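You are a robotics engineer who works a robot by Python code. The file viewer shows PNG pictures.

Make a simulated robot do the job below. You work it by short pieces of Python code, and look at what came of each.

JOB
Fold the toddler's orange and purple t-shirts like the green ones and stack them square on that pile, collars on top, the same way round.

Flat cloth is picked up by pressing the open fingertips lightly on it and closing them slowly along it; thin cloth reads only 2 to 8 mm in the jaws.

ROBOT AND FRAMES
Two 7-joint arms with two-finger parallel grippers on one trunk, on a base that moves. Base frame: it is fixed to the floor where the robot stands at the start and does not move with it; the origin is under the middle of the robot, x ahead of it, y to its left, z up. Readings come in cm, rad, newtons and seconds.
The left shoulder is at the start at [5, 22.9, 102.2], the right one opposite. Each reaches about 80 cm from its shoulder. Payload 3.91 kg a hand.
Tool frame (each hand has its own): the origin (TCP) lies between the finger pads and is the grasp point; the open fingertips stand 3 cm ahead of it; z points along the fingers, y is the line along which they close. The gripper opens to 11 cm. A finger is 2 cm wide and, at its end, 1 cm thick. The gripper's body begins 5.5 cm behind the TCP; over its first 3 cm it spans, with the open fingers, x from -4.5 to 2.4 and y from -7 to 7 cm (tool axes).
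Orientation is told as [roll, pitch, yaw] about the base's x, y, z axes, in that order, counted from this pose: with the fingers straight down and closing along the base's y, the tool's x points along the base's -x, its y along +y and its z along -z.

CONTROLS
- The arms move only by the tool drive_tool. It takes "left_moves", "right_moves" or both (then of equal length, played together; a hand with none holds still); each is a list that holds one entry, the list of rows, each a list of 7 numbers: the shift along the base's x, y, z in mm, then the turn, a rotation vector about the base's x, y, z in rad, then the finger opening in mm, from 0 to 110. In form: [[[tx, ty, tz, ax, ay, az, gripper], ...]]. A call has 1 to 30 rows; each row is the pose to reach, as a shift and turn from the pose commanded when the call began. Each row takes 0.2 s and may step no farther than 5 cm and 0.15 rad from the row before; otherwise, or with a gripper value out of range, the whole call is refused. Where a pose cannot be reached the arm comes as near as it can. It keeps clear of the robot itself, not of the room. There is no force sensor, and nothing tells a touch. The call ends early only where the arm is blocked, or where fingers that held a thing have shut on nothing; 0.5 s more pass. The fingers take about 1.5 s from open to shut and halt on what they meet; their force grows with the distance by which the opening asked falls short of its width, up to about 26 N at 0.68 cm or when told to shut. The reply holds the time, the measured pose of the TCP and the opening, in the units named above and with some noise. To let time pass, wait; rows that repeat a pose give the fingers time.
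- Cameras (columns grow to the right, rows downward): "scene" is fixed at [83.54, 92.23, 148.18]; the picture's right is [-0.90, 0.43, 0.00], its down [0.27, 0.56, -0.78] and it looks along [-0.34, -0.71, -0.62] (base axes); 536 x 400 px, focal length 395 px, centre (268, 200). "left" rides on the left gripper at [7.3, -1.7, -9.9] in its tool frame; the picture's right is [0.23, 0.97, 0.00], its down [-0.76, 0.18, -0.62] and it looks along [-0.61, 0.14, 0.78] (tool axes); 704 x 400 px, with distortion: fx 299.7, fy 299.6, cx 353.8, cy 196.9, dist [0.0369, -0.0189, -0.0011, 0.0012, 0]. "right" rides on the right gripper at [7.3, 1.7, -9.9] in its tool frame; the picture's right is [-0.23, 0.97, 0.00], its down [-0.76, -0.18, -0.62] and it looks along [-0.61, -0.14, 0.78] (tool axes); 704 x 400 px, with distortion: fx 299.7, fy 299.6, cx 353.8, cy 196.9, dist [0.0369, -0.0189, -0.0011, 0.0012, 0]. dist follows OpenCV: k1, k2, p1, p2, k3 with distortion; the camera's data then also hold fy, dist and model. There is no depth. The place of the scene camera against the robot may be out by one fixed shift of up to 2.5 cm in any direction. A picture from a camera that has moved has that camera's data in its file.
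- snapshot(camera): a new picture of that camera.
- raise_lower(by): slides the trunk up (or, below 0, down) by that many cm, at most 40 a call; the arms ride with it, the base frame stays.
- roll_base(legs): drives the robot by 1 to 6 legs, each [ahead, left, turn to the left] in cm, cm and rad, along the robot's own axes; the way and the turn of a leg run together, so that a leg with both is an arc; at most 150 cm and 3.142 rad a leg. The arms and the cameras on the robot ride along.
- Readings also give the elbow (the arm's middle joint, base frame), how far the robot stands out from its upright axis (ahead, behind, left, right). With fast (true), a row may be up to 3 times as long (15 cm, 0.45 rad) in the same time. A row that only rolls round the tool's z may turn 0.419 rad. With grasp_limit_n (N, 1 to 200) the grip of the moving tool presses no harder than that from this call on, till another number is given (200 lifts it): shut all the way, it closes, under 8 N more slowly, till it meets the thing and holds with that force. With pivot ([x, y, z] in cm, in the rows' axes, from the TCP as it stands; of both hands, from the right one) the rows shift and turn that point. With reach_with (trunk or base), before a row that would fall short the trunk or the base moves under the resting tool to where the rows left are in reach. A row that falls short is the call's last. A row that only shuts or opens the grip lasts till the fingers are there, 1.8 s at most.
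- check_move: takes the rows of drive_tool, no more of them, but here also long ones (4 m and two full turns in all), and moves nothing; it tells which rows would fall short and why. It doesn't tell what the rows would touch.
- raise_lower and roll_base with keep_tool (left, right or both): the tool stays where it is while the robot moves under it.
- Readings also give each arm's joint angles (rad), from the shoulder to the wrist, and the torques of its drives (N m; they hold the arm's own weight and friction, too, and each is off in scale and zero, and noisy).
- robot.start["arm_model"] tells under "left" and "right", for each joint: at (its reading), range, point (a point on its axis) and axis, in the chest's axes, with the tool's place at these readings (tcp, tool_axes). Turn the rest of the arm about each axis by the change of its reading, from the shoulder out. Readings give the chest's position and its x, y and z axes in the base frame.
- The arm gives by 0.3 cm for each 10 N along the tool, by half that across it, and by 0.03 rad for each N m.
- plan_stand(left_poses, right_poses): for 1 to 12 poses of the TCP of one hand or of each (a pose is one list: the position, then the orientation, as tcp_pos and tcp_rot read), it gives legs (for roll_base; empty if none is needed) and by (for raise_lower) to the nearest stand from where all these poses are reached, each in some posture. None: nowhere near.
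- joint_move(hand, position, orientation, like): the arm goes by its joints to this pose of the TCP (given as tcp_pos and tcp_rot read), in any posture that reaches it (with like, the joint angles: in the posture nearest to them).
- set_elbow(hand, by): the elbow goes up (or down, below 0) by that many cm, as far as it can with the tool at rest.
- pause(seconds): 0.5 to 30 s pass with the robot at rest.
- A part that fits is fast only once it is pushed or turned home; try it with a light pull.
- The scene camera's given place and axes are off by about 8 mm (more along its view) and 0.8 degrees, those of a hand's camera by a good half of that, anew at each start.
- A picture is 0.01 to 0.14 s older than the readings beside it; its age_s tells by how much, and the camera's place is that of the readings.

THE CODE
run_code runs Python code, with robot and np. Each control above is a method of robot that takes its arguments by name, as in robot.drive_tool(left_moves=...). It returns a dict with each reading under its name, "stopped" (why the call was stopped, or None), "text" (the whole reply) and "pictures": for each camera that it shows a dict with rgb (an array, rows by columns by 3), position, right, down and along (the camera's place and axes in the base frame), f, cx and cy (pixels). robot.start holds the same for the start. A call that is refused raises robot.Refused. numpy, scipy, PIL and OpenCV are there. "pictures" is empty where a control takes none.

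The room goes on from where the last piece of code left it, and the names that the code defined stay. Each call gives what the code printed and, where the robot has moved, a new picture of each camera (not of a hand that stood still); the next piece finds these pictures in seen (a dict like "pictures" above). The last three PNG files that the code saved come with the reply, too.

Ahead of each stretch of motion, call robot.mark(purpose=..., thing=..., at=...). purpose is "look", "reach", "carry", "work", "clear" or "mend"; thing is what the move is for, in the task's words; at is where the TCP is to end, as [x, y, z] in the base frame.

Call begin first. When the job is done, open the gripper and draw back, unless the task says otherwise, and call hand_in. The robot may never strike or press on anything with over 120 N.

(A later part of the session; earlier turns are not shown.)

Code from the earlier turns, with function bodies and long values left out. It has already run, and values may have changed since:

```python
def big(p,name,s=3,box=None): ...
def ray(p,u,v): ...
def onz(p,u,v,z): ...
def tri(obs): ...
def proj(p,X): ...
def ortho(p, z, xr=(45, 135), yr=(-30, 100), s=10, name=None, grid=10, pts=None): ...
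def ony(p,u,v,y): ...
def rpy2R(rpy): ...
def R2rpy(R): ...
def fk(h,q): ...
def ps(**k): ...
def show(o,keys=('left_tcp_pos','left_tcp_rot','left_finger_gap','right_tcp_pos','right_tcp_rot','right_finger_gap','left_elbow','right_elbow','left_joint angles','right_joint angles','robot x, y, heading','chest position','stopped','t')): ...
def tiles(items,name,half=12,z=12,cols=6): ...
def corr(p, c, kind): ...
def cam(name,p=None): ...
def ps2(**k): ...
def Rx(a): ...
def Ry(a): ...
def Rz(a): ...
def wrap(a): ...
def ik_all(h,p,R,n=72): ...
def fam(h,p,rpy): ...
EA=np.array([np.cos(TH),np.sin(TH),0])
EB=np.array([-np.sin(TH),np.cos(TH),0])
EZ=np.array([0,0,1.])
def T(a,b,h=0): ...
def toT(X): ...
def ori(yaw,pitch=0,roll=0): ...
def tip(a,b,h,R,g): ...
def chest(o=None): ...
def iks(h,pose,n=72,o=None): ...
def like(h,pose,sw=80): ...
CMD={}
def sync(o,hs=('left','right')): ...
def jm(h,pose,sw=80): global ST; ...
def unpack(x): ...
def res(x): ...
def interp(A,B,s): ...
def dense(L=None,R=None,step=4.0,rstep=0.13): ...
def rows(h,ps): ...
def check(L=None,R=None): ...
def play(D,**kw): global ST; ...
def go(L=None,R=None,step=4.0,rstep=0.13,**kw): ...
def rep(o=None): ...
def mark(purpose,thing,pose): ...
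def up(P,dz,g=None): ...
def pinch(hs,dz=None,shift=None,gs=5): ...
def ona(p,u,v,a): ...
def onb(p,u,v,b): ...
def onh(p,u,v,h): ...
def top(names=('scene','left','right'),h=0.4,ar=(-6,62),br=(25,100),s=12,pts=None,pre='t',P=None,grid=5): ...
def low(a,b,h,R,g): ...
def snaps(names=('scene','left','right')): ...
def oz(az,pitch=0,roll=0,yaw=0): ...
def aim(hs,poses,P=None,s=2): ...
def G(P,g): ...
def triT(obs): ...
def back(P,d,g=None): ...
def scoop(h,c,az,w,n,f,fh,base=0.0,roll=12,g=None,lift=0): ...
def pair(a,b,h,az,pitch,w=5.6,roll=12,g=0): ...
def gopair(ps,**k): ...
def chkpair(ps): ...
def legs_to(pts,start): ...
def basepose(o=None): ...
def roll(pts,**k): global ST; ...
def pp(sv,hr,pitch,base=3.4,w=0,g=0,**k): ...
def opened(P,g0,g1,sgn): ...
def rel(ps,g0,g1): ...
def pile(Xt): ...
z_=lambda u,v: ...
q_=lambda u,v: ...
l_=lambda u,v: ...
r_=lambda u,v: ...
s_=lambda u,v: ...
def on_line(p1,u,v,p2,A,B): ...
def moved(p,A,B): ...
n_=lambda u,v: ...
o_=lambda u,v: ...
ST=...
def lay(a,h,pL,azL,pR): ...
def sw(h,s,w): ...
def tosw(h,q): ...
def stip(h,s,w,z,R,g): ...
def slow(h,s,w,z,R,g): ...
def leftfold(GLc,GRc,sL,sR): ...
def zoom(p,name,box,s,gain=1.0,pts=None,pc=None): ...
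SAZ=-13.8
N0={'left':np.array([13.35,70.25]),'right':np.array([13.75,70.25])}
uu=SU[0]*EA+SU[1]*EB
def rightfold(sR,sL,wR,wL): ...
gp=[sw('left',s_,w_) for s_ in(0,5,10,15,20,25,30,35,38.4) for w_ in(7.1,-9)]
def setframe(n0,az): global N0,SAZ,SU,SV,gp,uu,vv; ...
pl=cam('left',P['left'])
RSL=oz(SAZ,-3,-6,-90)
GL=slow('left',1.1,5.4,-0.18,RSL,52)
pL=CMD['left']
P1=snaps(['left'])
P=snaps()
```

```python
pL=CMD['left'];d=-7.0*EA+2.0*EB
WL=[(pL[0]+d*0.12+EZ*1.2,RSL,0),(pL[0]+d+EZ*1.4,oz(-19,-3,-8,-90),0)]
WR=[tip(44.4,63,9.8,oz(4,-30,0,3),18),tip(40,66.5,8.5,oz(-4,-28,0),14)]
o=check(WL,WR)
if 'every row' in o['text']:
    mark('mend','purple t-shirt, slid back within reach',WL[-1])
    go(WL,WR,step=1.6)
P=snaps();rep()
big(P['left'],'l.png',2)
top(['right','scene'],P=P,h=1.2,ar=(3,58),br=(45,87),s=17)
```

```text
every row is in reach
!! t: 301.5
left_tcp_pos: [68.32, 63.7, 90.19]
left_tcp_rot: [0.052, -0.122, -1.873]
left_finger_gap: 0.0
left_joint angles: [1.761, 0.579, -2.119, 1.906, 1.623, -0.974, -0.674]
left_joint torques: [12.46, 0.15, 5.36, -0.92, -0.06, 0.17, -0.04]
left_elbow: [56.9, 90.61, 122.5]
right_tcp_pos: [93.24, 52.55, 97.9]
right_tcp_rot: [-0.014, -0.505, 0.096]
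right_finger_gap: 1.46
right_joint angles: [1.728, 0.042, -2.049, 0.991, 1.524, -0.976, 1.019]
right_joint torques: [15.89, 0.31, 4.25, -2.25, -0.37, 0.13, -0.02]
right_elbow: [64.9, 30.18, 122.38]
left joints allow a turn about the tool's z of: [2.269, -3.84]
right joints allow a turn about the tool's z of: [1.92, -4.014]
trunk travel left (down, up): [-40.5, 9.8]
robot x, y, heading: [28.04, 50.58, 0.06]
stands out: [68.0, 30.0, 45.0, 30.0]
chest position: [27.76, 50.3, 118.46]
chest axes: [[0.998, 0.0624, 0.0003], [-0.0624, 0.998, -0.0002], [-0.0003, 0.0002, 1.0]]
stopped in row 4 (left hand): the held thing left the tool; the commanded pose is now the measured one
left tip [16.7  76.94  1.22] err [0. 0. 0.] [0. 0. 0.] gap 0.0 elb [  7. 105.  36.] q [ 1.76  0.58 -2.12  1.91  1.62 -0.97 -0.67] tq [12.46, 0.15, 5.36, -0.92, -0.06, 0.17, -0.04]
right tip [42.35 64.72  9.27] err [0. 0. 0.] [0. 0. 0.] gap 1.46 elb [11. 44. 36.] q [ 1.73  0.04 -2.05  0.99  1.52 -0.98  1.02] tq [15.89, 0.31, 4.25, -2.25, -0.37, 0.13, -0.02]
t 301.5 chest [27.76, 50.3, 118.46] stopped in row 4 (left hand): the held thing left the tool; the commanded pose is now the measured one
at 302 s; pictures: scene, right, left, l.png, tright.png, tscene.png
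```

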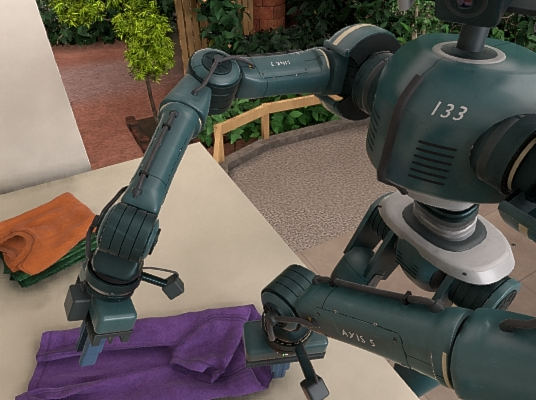

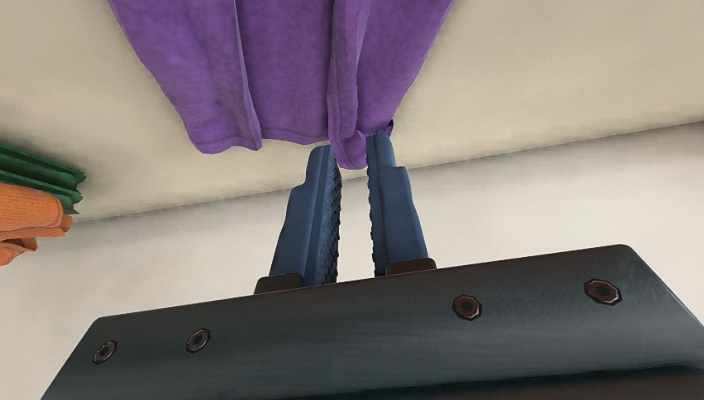

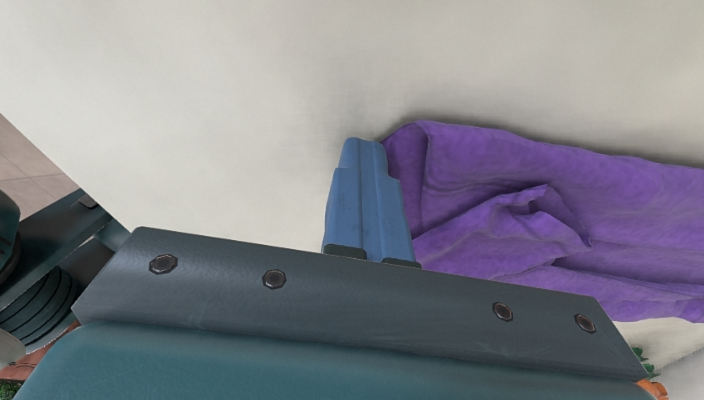

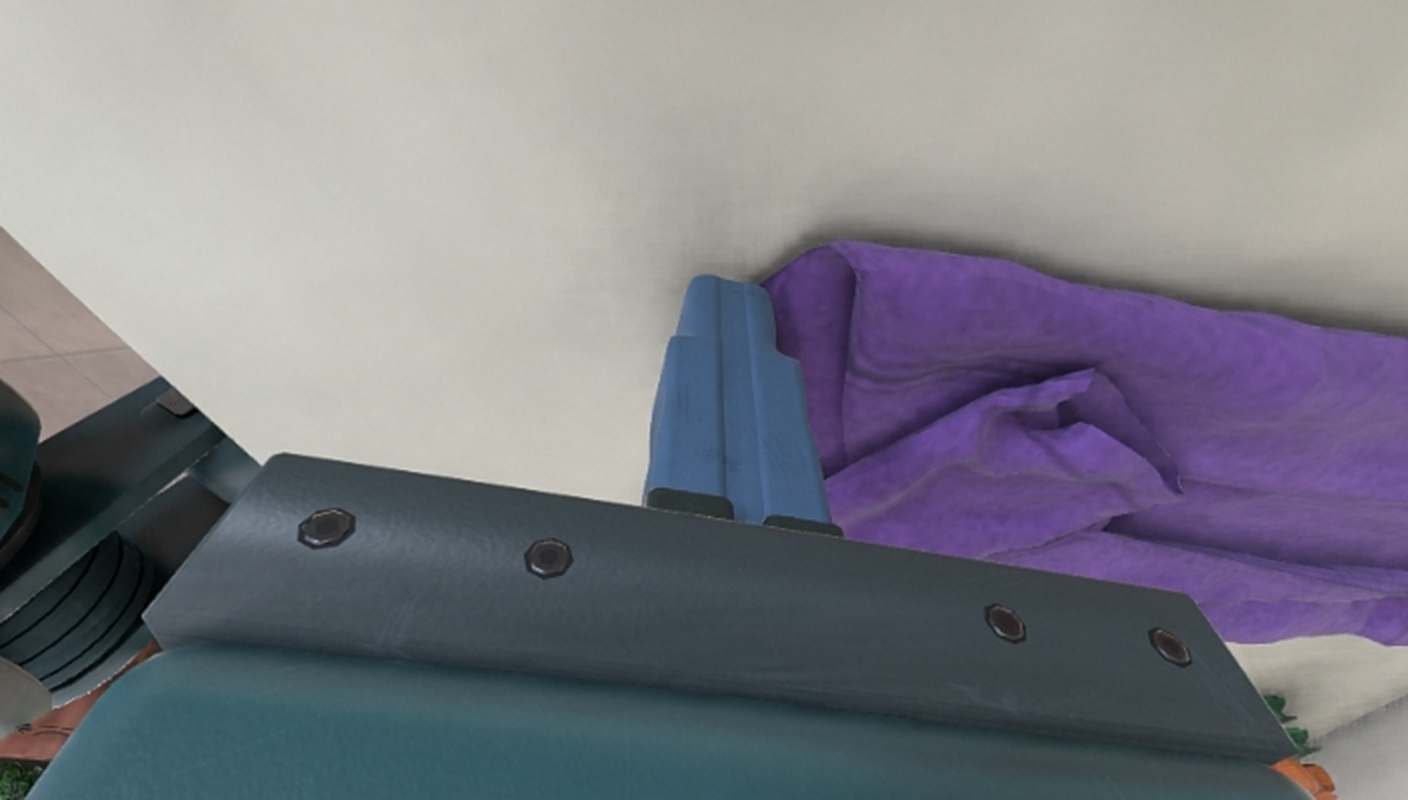

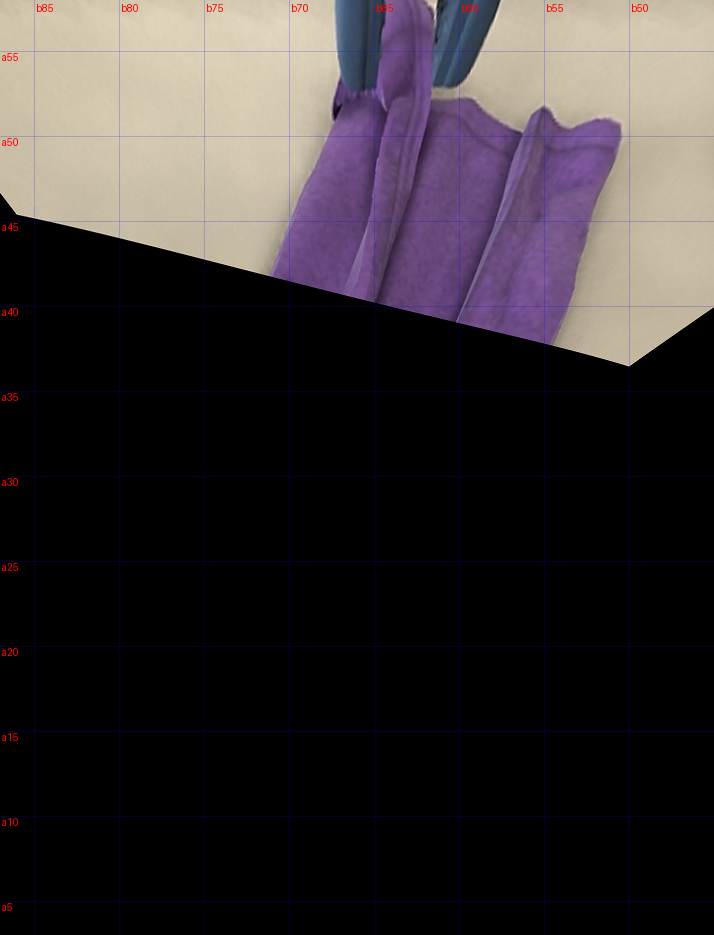

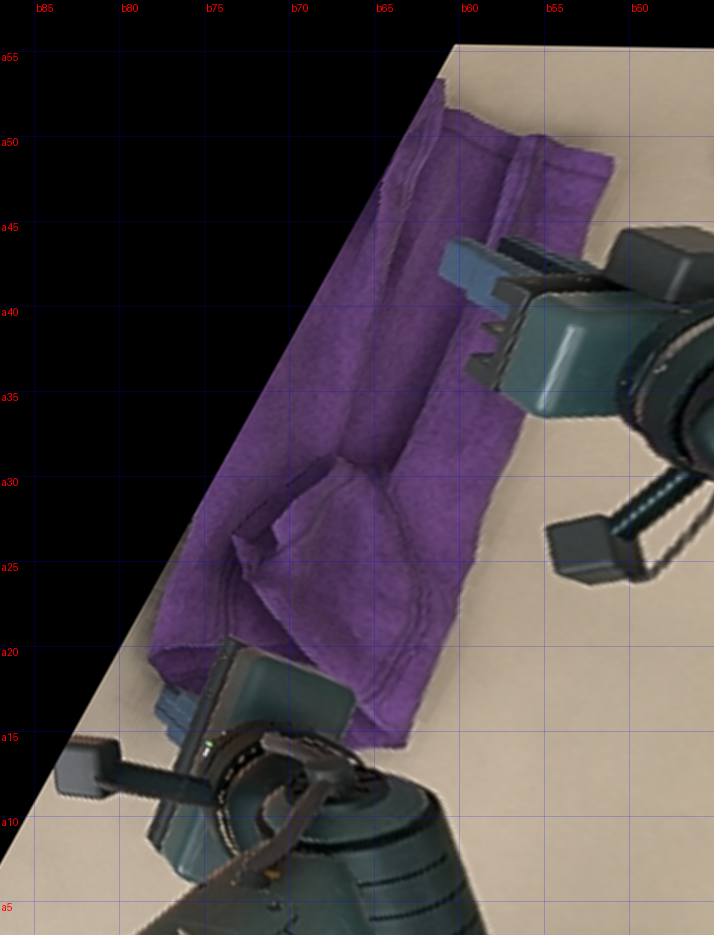

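```python
setframe((14.86,71.9),-19.5)
def sh(h,w,n,f,fh=0.62,lift=-0.2,roll=7,g=None): return scoop(h,N0['left'],SAZ,w,n,f,fh,roll=roll,lift=lift,g=g)
G0=sh('left',6.5,0.1,6.5)
pL=CMD['left']
AL=[(pL[0]+EZ*2.8+uu*0.8,pL[1],22),(G0[0]+EZ*4.2,G0[1],48),up(G0,3.6)]
mark('mend','left shoulder of the purple t-shirt',G0)
go(AL,None)
P=aim(['left'],[G0]);rep()
top(['left'],P=P,h=1.0,ar=(8,34),br=(60,88),s=30,pts=gp+[sw('left',0.1,6.5),sw('left',6.5,6.5)])
```

```text
left tip [20.18 76.89  3.98] err [ 0.06 -0.02  0.01] [-0.003  0.006 -0.001] gap 6.4 elb [  7. 105.  37.] q [ 1.78  0.58 -2.06  1.82  1.69 -1.02 -0.74] tq [12.29, -0.5, 5.71, -1.21, -0.05, 0.15, -0.11]
right tip [42.37 64.71  9.26] err [ 0.03 -0.02 -0.01] [0.002 0.001 0.001] gap 1.46 elb [11. 44. 36.] q [ 1.73  0.04 -2.05  0.99  1.52 -0.98  1.02] tq [16.36, 0.37, 4.35, -2.27, -0.3, 0.23, -0.04]
t 302.6 chest [27.78, 50.29, 118.47] None
at 303 s; pictures: scene, left, aim_left.png, tleft.png
```

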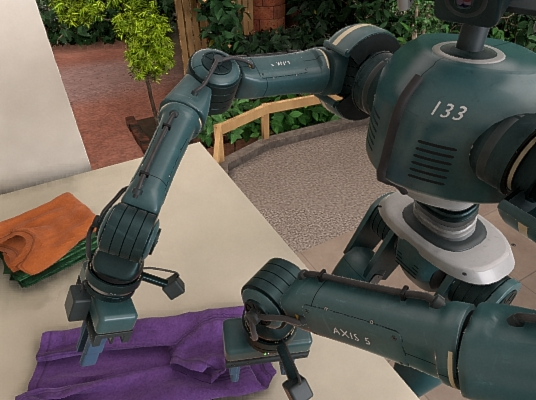

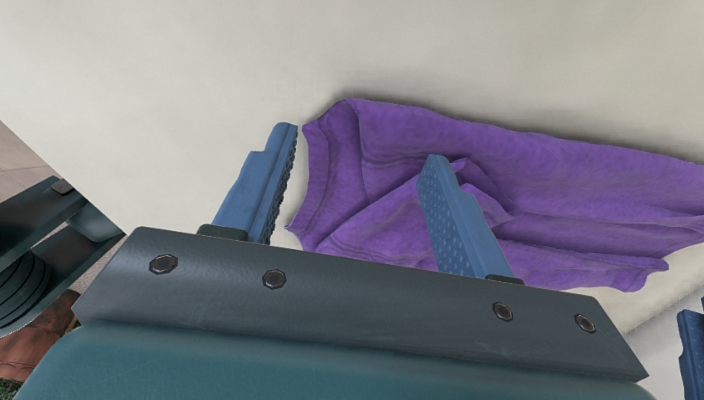

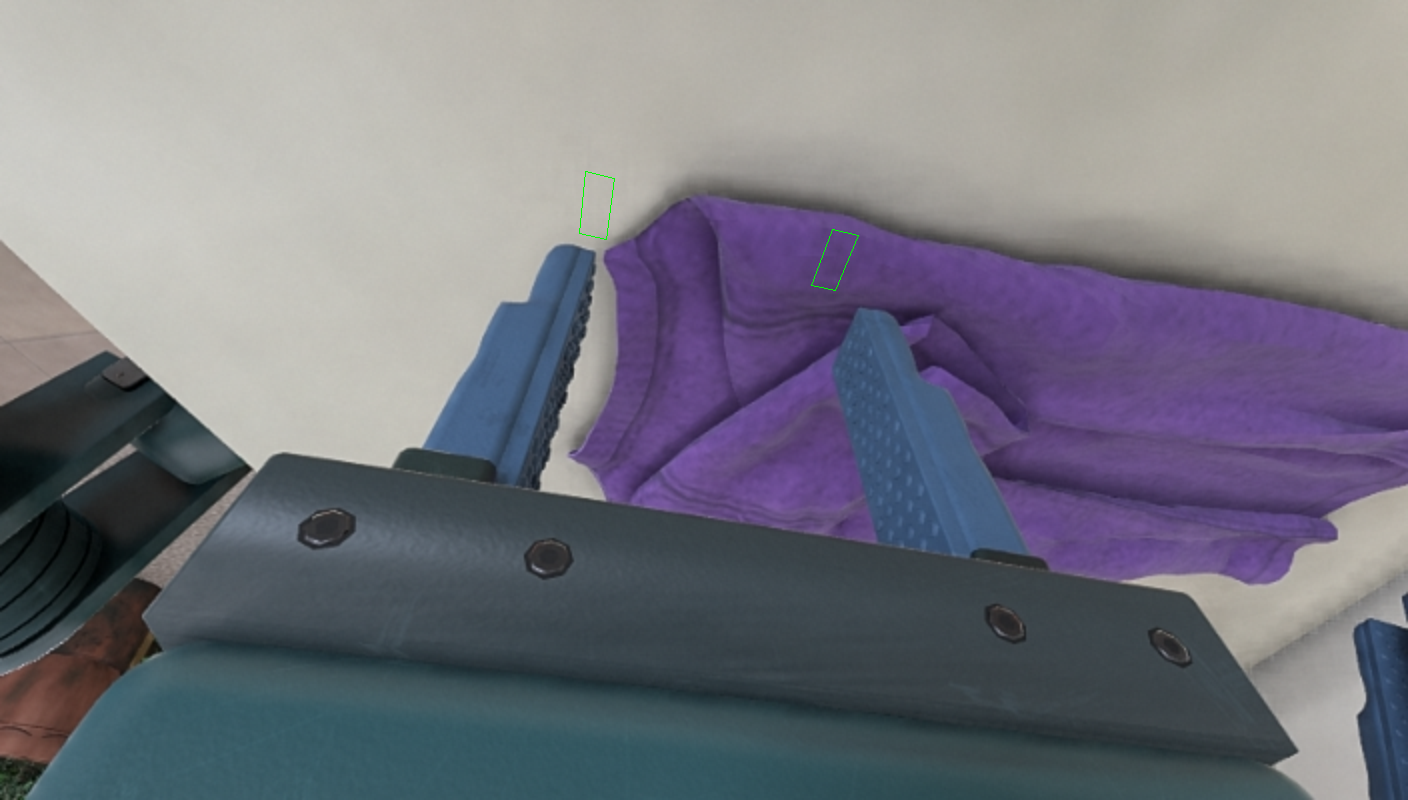

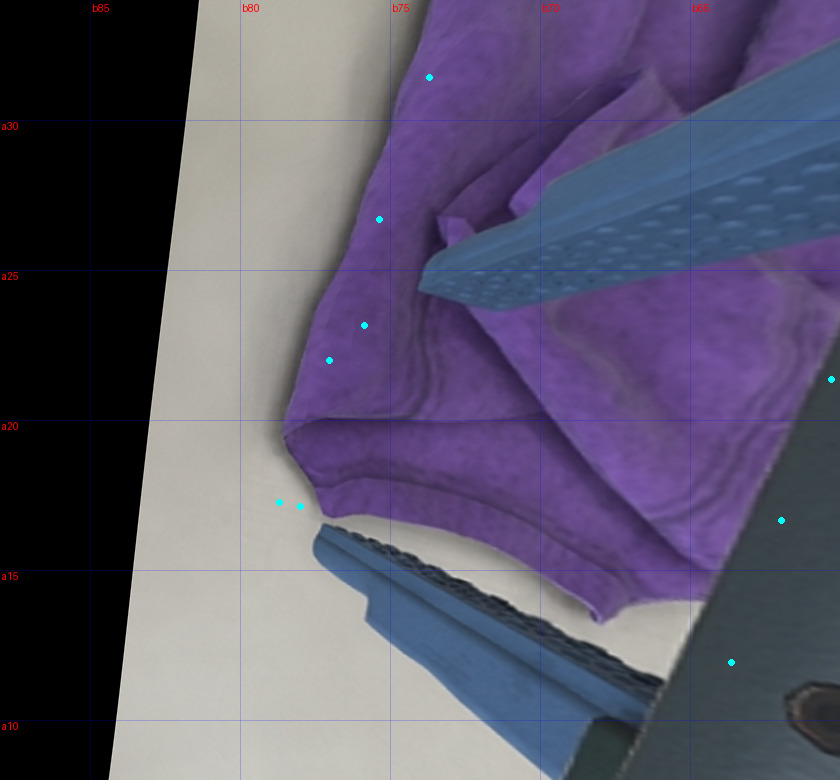

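```python
def shseq(h,w,n0=-0.2,f0=6.5,n1=4.1,f1=5.5,k=9,**kw):
    S=[sh(h,w,n0+(n1-n0)*i/k,f0+(f1-f0)*i/k,**kw) for i in range(k+1)]
    return S[0],S[1:]+[G(S[-1],0)]*3
G0,S=shseq('left',6.6)
go([up(G0,0.9),G0],None,step=3)
rep()
play({'left':S});rep()
P1=snaps(['left']);big(P1['left'],'l1.png',2)
pL=CMD['left']
if ST['left_finger_gap']>0.3:
    go([(pL[0]+EZ*1.8-uu*1.2,pL[1],0)],None,step=1.2)
P=snaps();rep();big(P['left'],'l.png',2)
```

```text
left tip [20.06 77.03  0.39] err [ 0.03 -0.05  0.02] [ 0.004 -0.002 -0.003] gap 6.72 elb [  7. 104.  36.] q [ 1.73  0.55 -2.11  1.79  1.63 -0.95 -0.73] tq [12.96, 0.11, 4.97, -0.79, -0.09, -0.01, -0.11]
right tip [42.35 64.7   9.26] err [ 0.01 -0.03 -0.01] [0.002 0.001 0.001] gap 1.46 elb [11. 44. 36.] q [ 1.73  0.04 -2.05  0.99  1.52 -0.98  1.02] tq [16.38, 0.41, 4.59, -2.01, -0.36, 0.21, -0.05]
t 303.3 chest [27.76, 50.27, 118.47] None
left tip [21.67 76.43  0.63] err [ 0.07 -0.07  0.19] [-0.004 -0.007 -0.001] gap 0.49 elb [  6. 106.  36.] q [ 1.73  0.61 -2.14  1.92  1.29 -0.81 -0.48] tq [10.16, -0.46, 3.95, -0.08, 0.14, -0.06, -0.06]
right tip [42.36 64.71  9.26] err [ 0.02 -0.02 -0.01] [0.002 0.001 0.001] gap 1.46 elb [11. 44. 36.] q [ 1.73  0.04 -2.05  0.99  1.52 -0.98  1.02] tq [16.41, 0.61, 4.12, -2.17, -0.33, 0.23, -0.05]
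t 306.8 chest [27.77, 50.28, 118.47] None
left tip [20.38 76.87  2.2 ] err [-0.08 -0.05 -0.03] [-0.    -0.001 -0.001] gap 0.46 elb [  6. 107.  37.] q [ 1.78  0.64 -2.15  1.98  1.31 -0.83 -0.46] tq [11.38, 0.04, 5.69, -0.9, -0.11, 0.11, -0.11]
right tip [42.37 64.7   9.29] err [ 0.03 -0.03  0.02] [0.002 0.001 0.001] gap 1.46 elb [11. 44. 36.] q [ 1.73  0.04 -2.05  0.99  1.52 -0.98  1.02] tq [15.62, 0.46, 4.21, -2.4, -0.4, 0.32, 0.01]
t 307.7 chest [27.78, 50.27, 118.51] None
at 308 s; pictures: scene, left, l1.png, l.png
```

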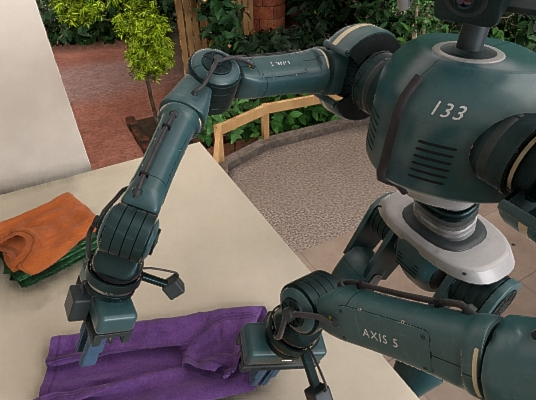

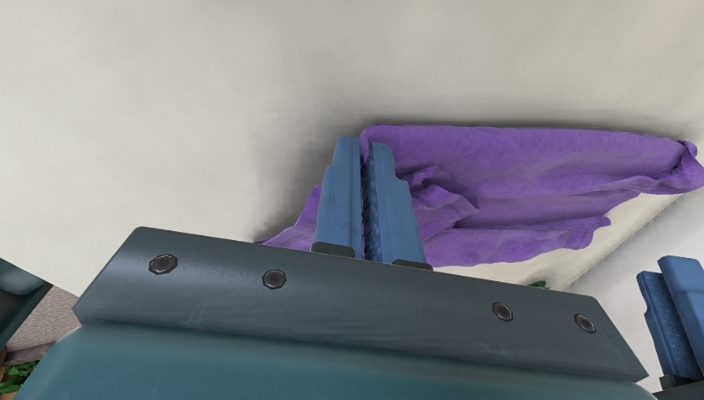

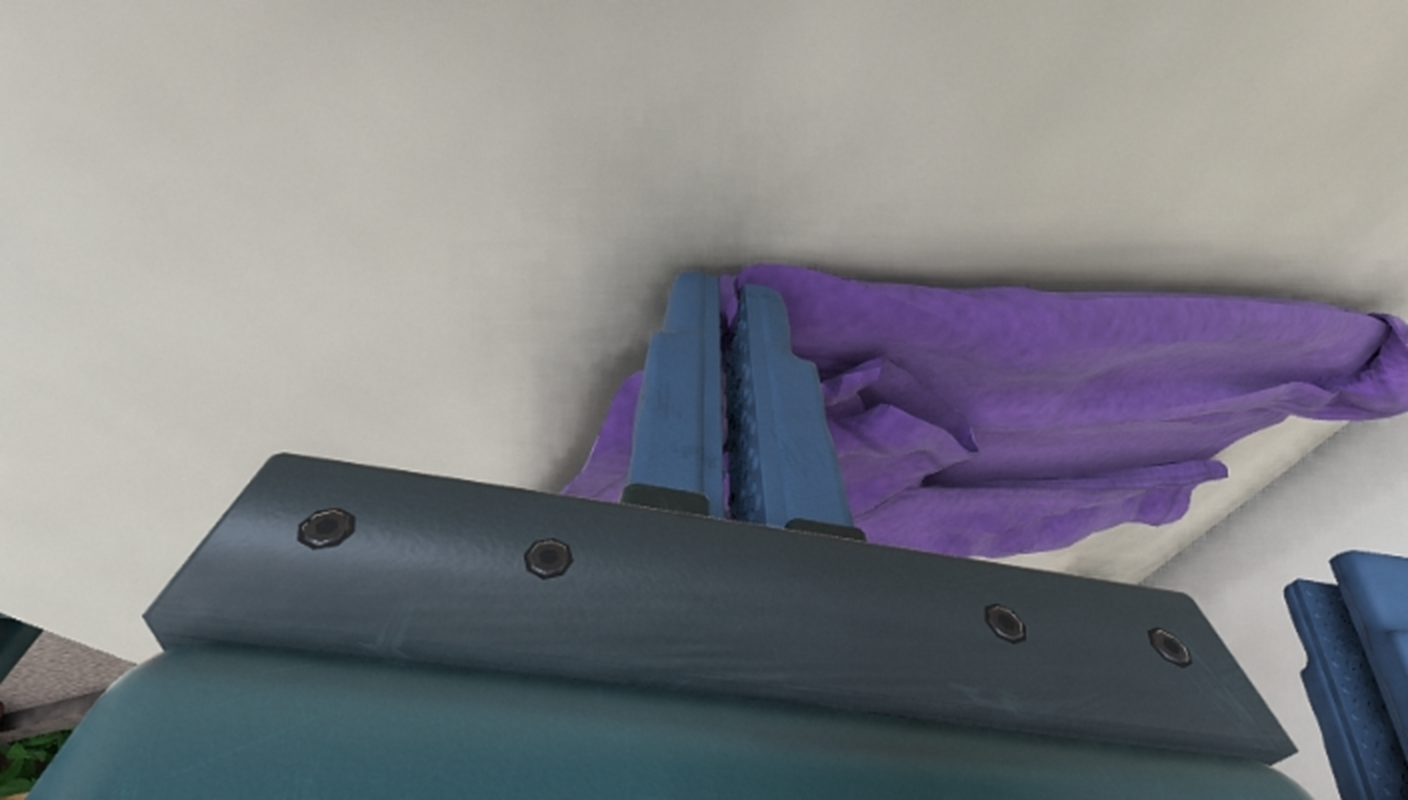

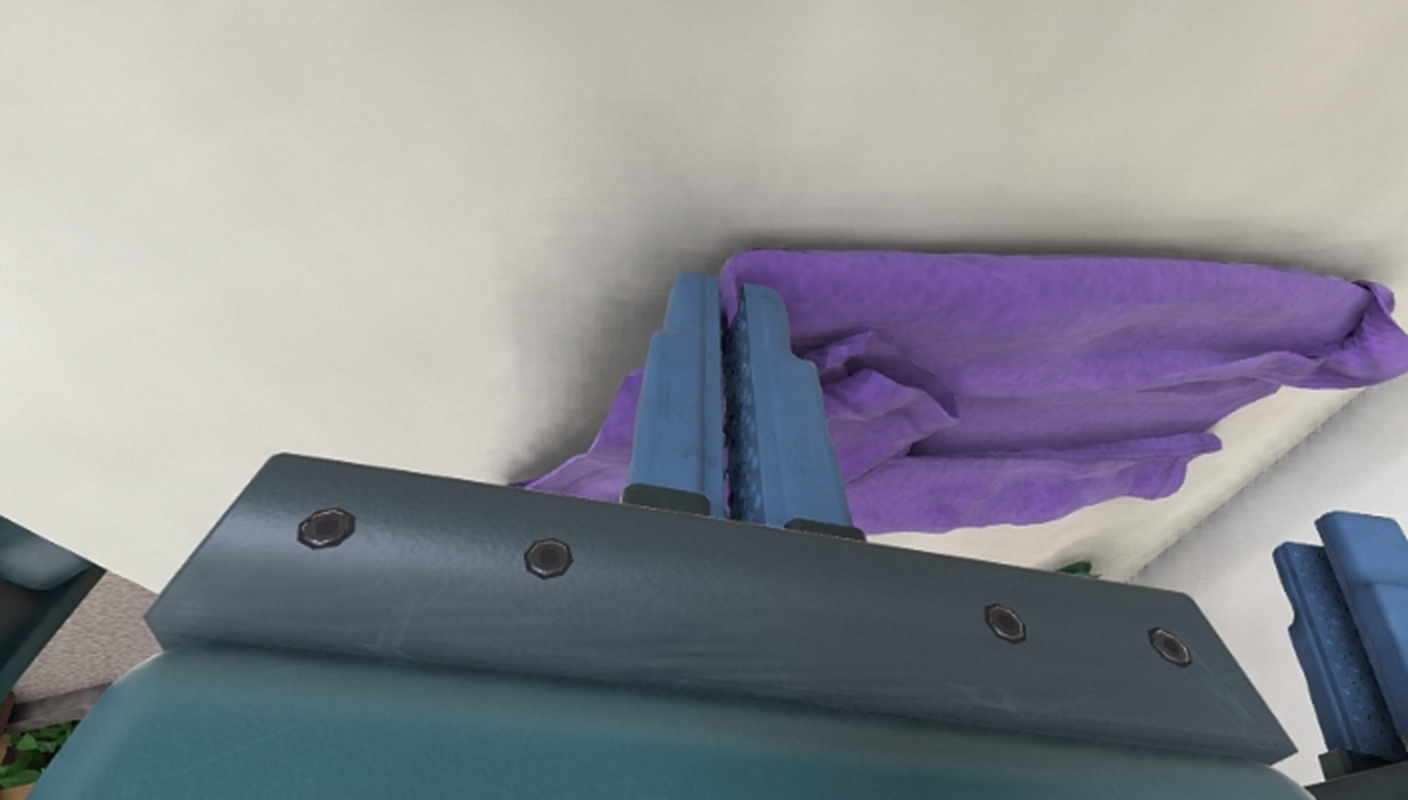

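```python
rep()
pL=CMD['left'];d=-5.4*EA+1.3*EB
WL=[(pL[0]+d-EZ*0.5,oz(-17,-16,-8,-90),0)]
WR=[tip(38.5,66,8.5,oz(-8,-26,0),14)]
o=check(WL,WR)
if 'every row' in o['text'] and ST['left_finger_gap']>0.3:
    mark('mend','purple t-shirt, slid back within reach',WL[-1])
    go(WL,WR,step=1.5)
P=snaps();rep()
big(P['left'],'l.png',2)
top(['right','scene'],P=P,h=1.2,ar=(3,58),br=(45,87),s=17)
```

```text
left tip [20.38 76.87  2.2 ] err [-0.08 -0.05 -0.03] [-0.    -0.001 -0.001] gap 0.46 elb [  6. 107.  37.] q [ 1.78  0.64 -2.15  1.98  1.31 -0.83 -0.46] tq [11.38, 0.04, 5.69, -0.9, -0.11, 0.11, -0.11]
right tip [42.37 64.7   9.29] err [ 0.03 -0.03  0.02] [0.002 0.001 0.001] gap 1.46 elb [11. 44. 36.] q [ 1.73  0.04 -2.05  0.99  1.52 -0.98  1.02] tq [15.62, 0.46, 4.21, -2.4, -0.4, 0.32, 0.01]
t 307.7 chest [27.78, 50.27, 118.51] None
every row is in reach
left tip [15.   78.15  1.71] err [ 0.02 -0.07 -0.  ] [-0.001  0.003 -0.003] gap 0.46 elb [  4. 109.  36.] q [ 1.78  0.73 -2.17  2.17  1.19 -0.87 -0.3 ] tq [10.53, -0.75, 5.03, -0.21, -0.09, 0.23, -0.09]
right tip [38.47 65.96  8.48] err [-0.02 -0.03 -0.02] [-0.003  0.002 -0.001] gap 1.46 elb [11. 45. 37.] q [ 1.75  0.02 -2.05  1.09  1.51 -1.08  1.29] tq [15.77, 0.85, 4.65, -2.37, -0.34, 0.07, -0.05]
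t 309.3 chest [27.79, 50.28, 118.51] None
at 309 s; pictures: scene, right, left, l.png, tright.png, tscene.png
```

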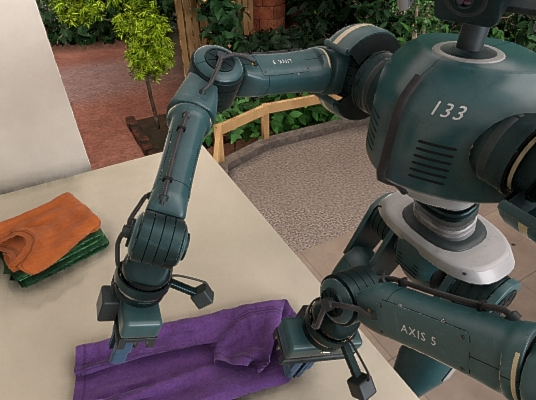

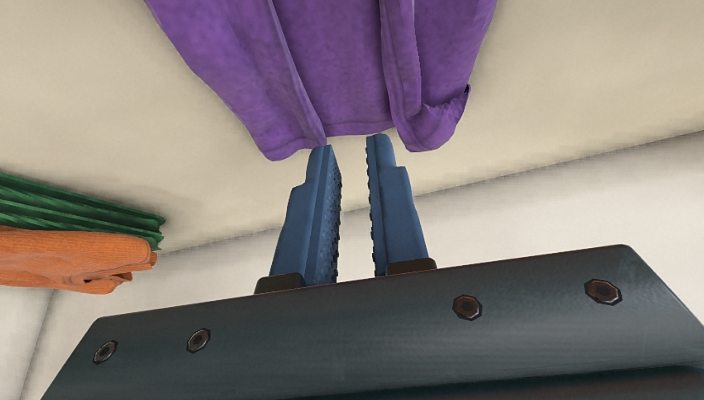

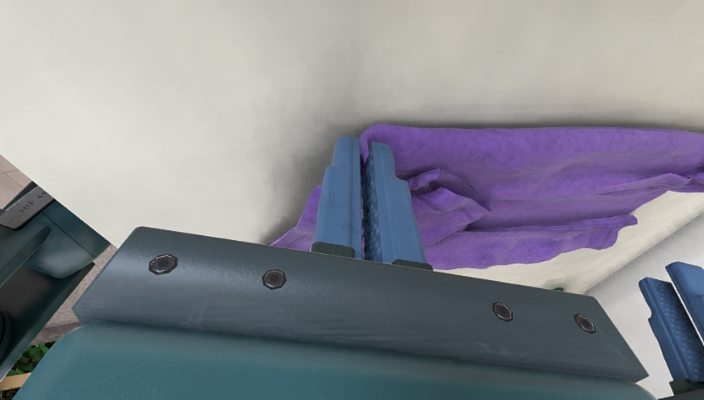

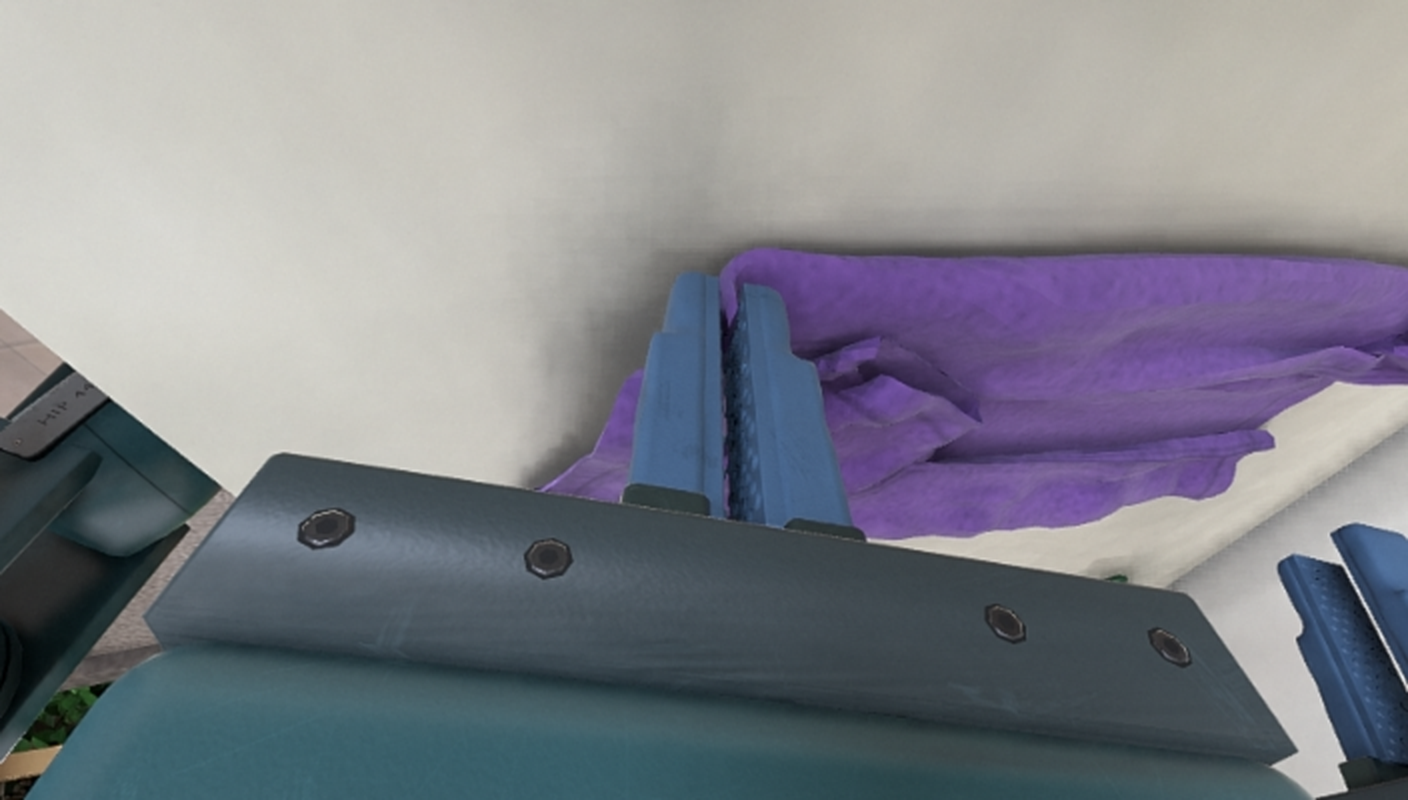

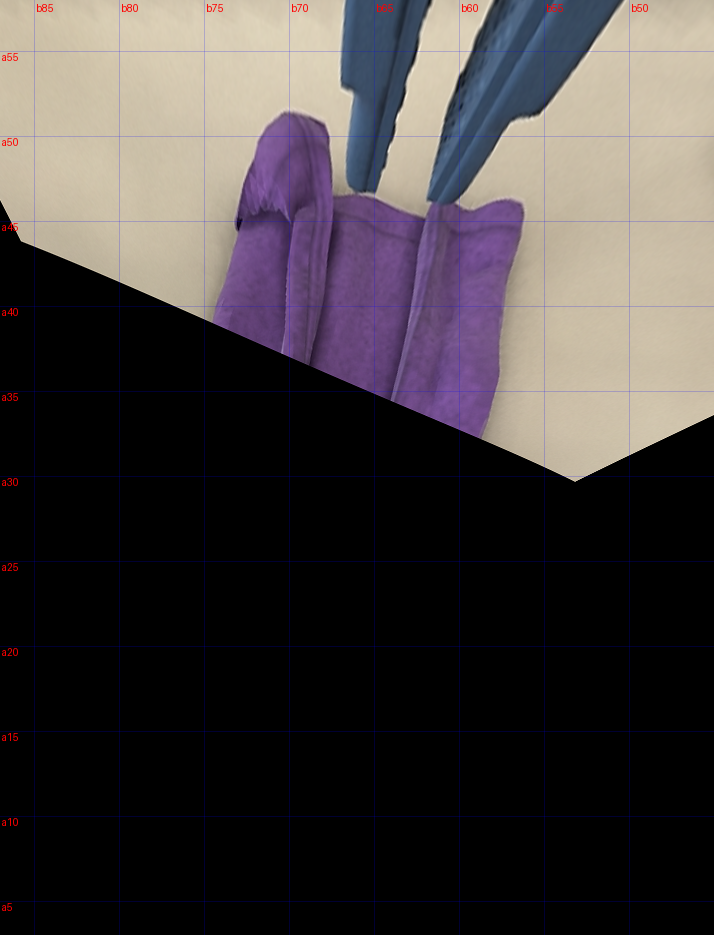

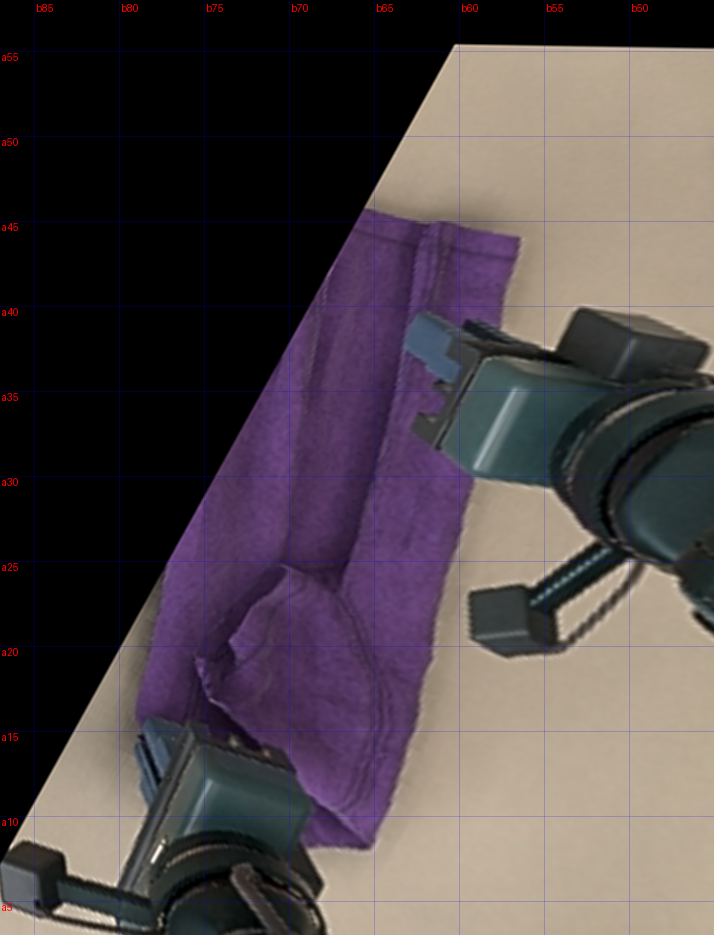

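```python
ok=None
for az,pit in((0,-42),(5,-44),(10,-46)):
    Rb=oz(az,pit,0)
    WR=[low(40.5,70,5.0,oz(az-3,-36,0),14),low(42.8,70.8,2.5,Rb,14),low(44.8,70.2,1.8,Rb,14),low(46.5,69.5,1.25,Rb,14),low(49.6,68.3,1.1,Rb,14),low(48.5,67.8,5.0,Rb,16),tip(41,66,10,oz(-4,-26,0,12),24)]
    print(az,pit,end=' ');o=check(None,WR)
    if 'every row' in o['text']: ok=WR;break
if ok:
    mark('mend','kinked hem corner of the purple t-shirt',ok[4])
    go(None,ok,step=[4,3,1.5,1.3,1.6,4,4.5])
P=snaps();rep()
zoom(P['right'],'r.png',(200,0,560,220),4,1.3)
zoom(P['left'],'l.png',(400,90,704,280),4,1.3)
top(['right'],P=P,h=1.2,ar=(30,56),br=(52,80),s=30)
```

```text
0 -42 right hand would fall short: row 5 (row 5: the arm is stretched; short by 0.6 cm and 0.0 rad; another posture of the arm reaches the last pose; with reach_with the robot looks for a place from which the rows are in reach)
5 -44 every row is in reach
left tip [15.02 78.15  1.71] err [ 0.04 -0.07 -0.  ] [-0.003  0.003 -0.003] gap 0.46 elb [  4. 109.  37.] q [ 1.79  0.73 -2.18  2.17  1.2  -0.86 -0.29] tq [10.5, -0.39, 5.0, -0.09, -0.14, 0.19, -0.05]
right tip [41.1  65.97  9.91] err [ 0.11 -0.02 -0.09] [ 0.002  0.001 -0.004] gap 2.4 elb [11. 45. 35.] q [ 1.69  0.01 -1.92  0.95  1.47 -1.12  0.88] tq [15.73, -0.07, 4.82, -1.78, -0.34, 0.26, -0.06]
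t 313.7 chest [27.8, 50.28, 118.33] None
at 314 s; pictures: scene, right, r.png, l.png, tright.png
```

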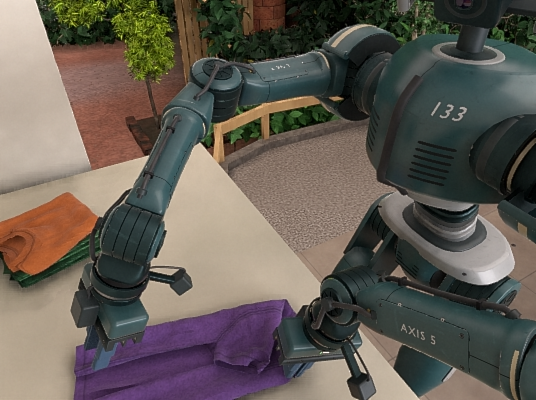

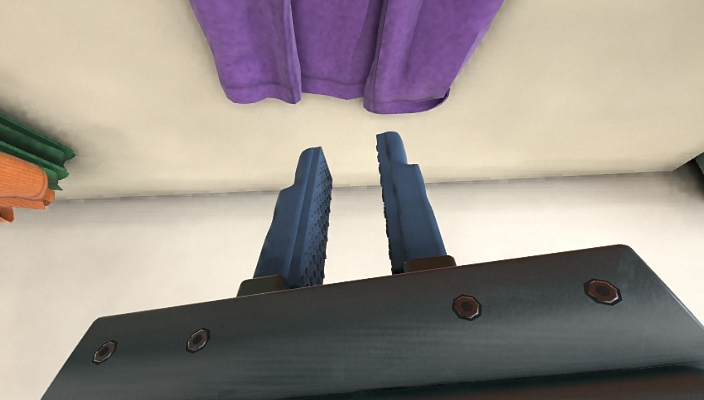

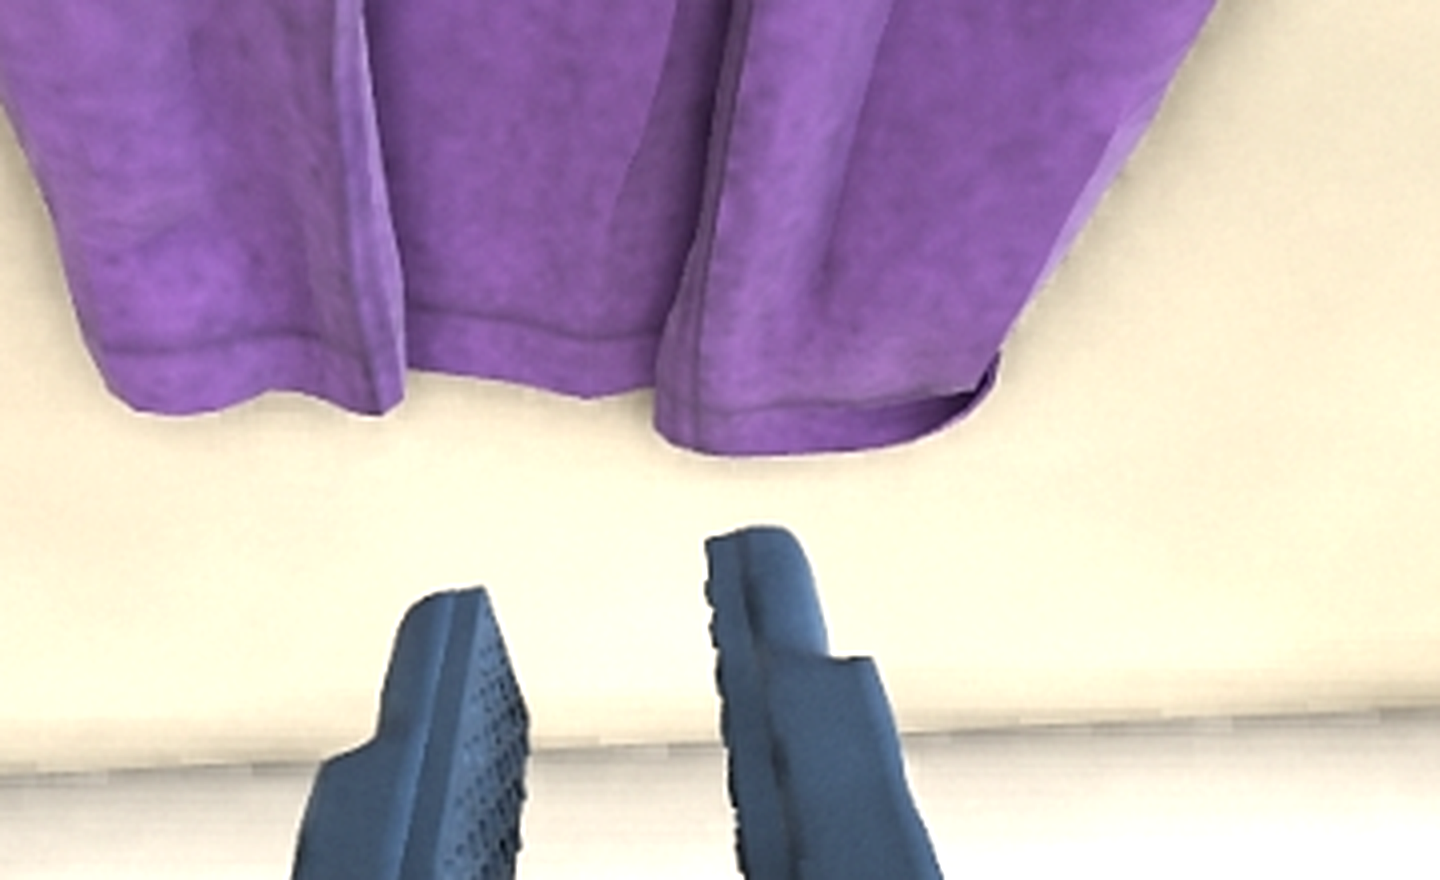

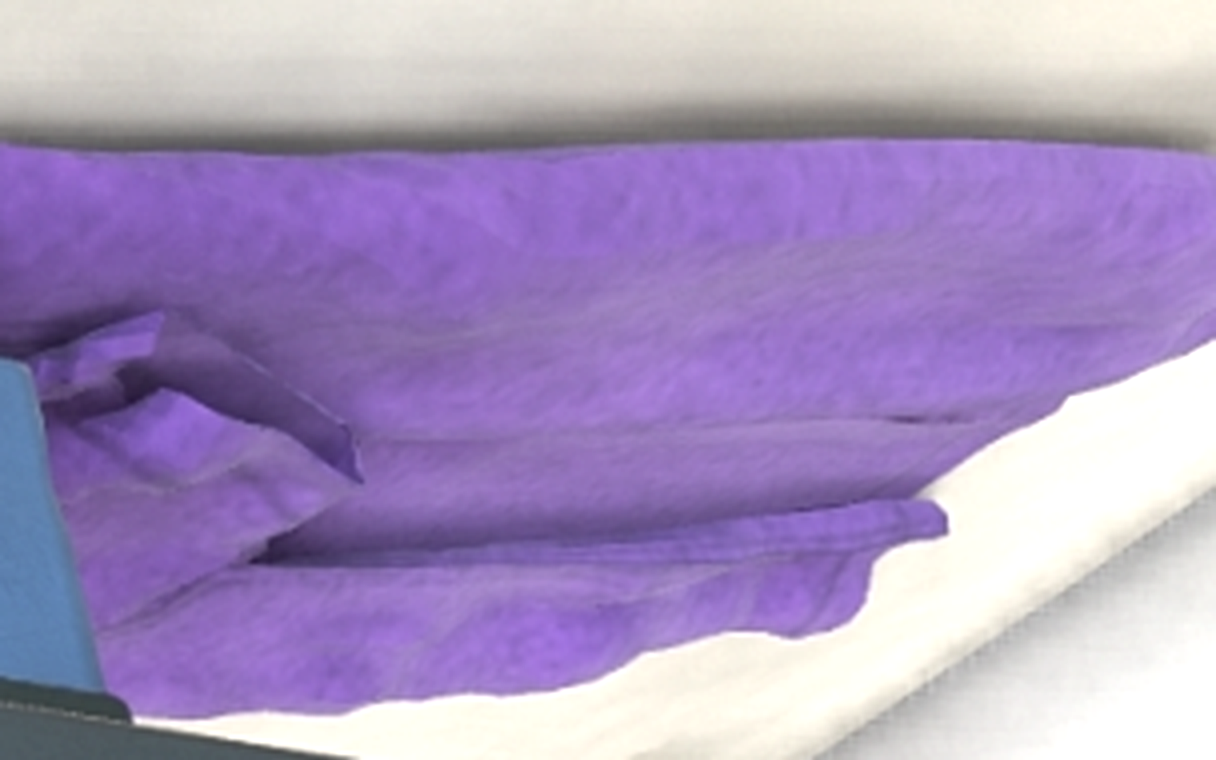

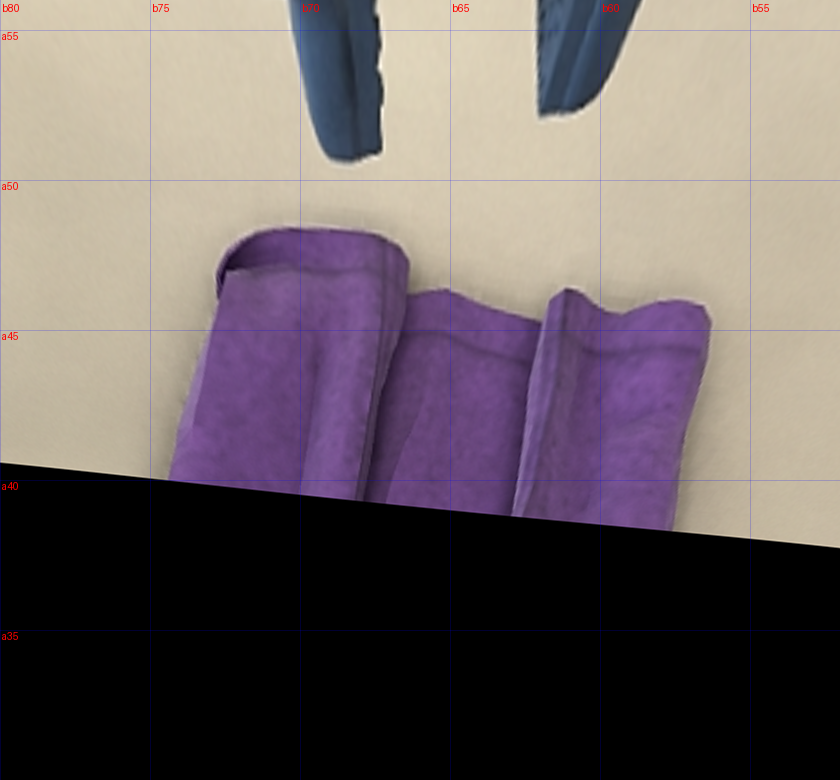

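```python
setframe((8.06,73.95),-13)
G0,S=shseq('right',7.3,n0=0.2,lift=-0.1)
AR=[tip(30,64.5,11,oz(-8,-16,2,40),40),tip(19,64.8,9.5,oz(-11,-9,5,70),56),up(G0,4.2)]
o=check(None,AR+[G0,S[-1]])
if 'every row' in o['text']:
    mark('reach','right shoulder of the purple t-shirt',G0)
    go(None,AR,step=4.2,rstep=0.145)
    P=aim(['right'],[G0])
    top(['right'],P=P,h=1.0,ar=(0,28),br=(56,84),s=30,pts=gp)
rep()
```

```text
every row is in reach
left tip [15.01 78.15  1.71] err [ 0.03 -0.07 -0.  ] [-0.003  0.003 -0.003] gap 0.46 elb [  4. 109.  37.] q [ 1.79  0.73 -2.18  2.17  1.19 -0.86 -0.29] tq [10.53, -0.16, 5.07, 0.01, -0.15, 0.2, -0.05]
right tip [10.09 66.13  4.84] err [ 0.04  0.06 -0.09] [-0.002 -0.002  0.001] gap 6.4 elb [10. 36. 37.] q [ 1.76  0.3  -1.95  2.08  1.43 -1.13  0.46] tq [11.02, 0.64, 5.35, 0.23, -0.17, 0.02, 0.02]
t 316.7 chest [27.79, 50.28, 118.46] None
at 317 s; pictures: scene, right, aim_right.png, tright.png
```

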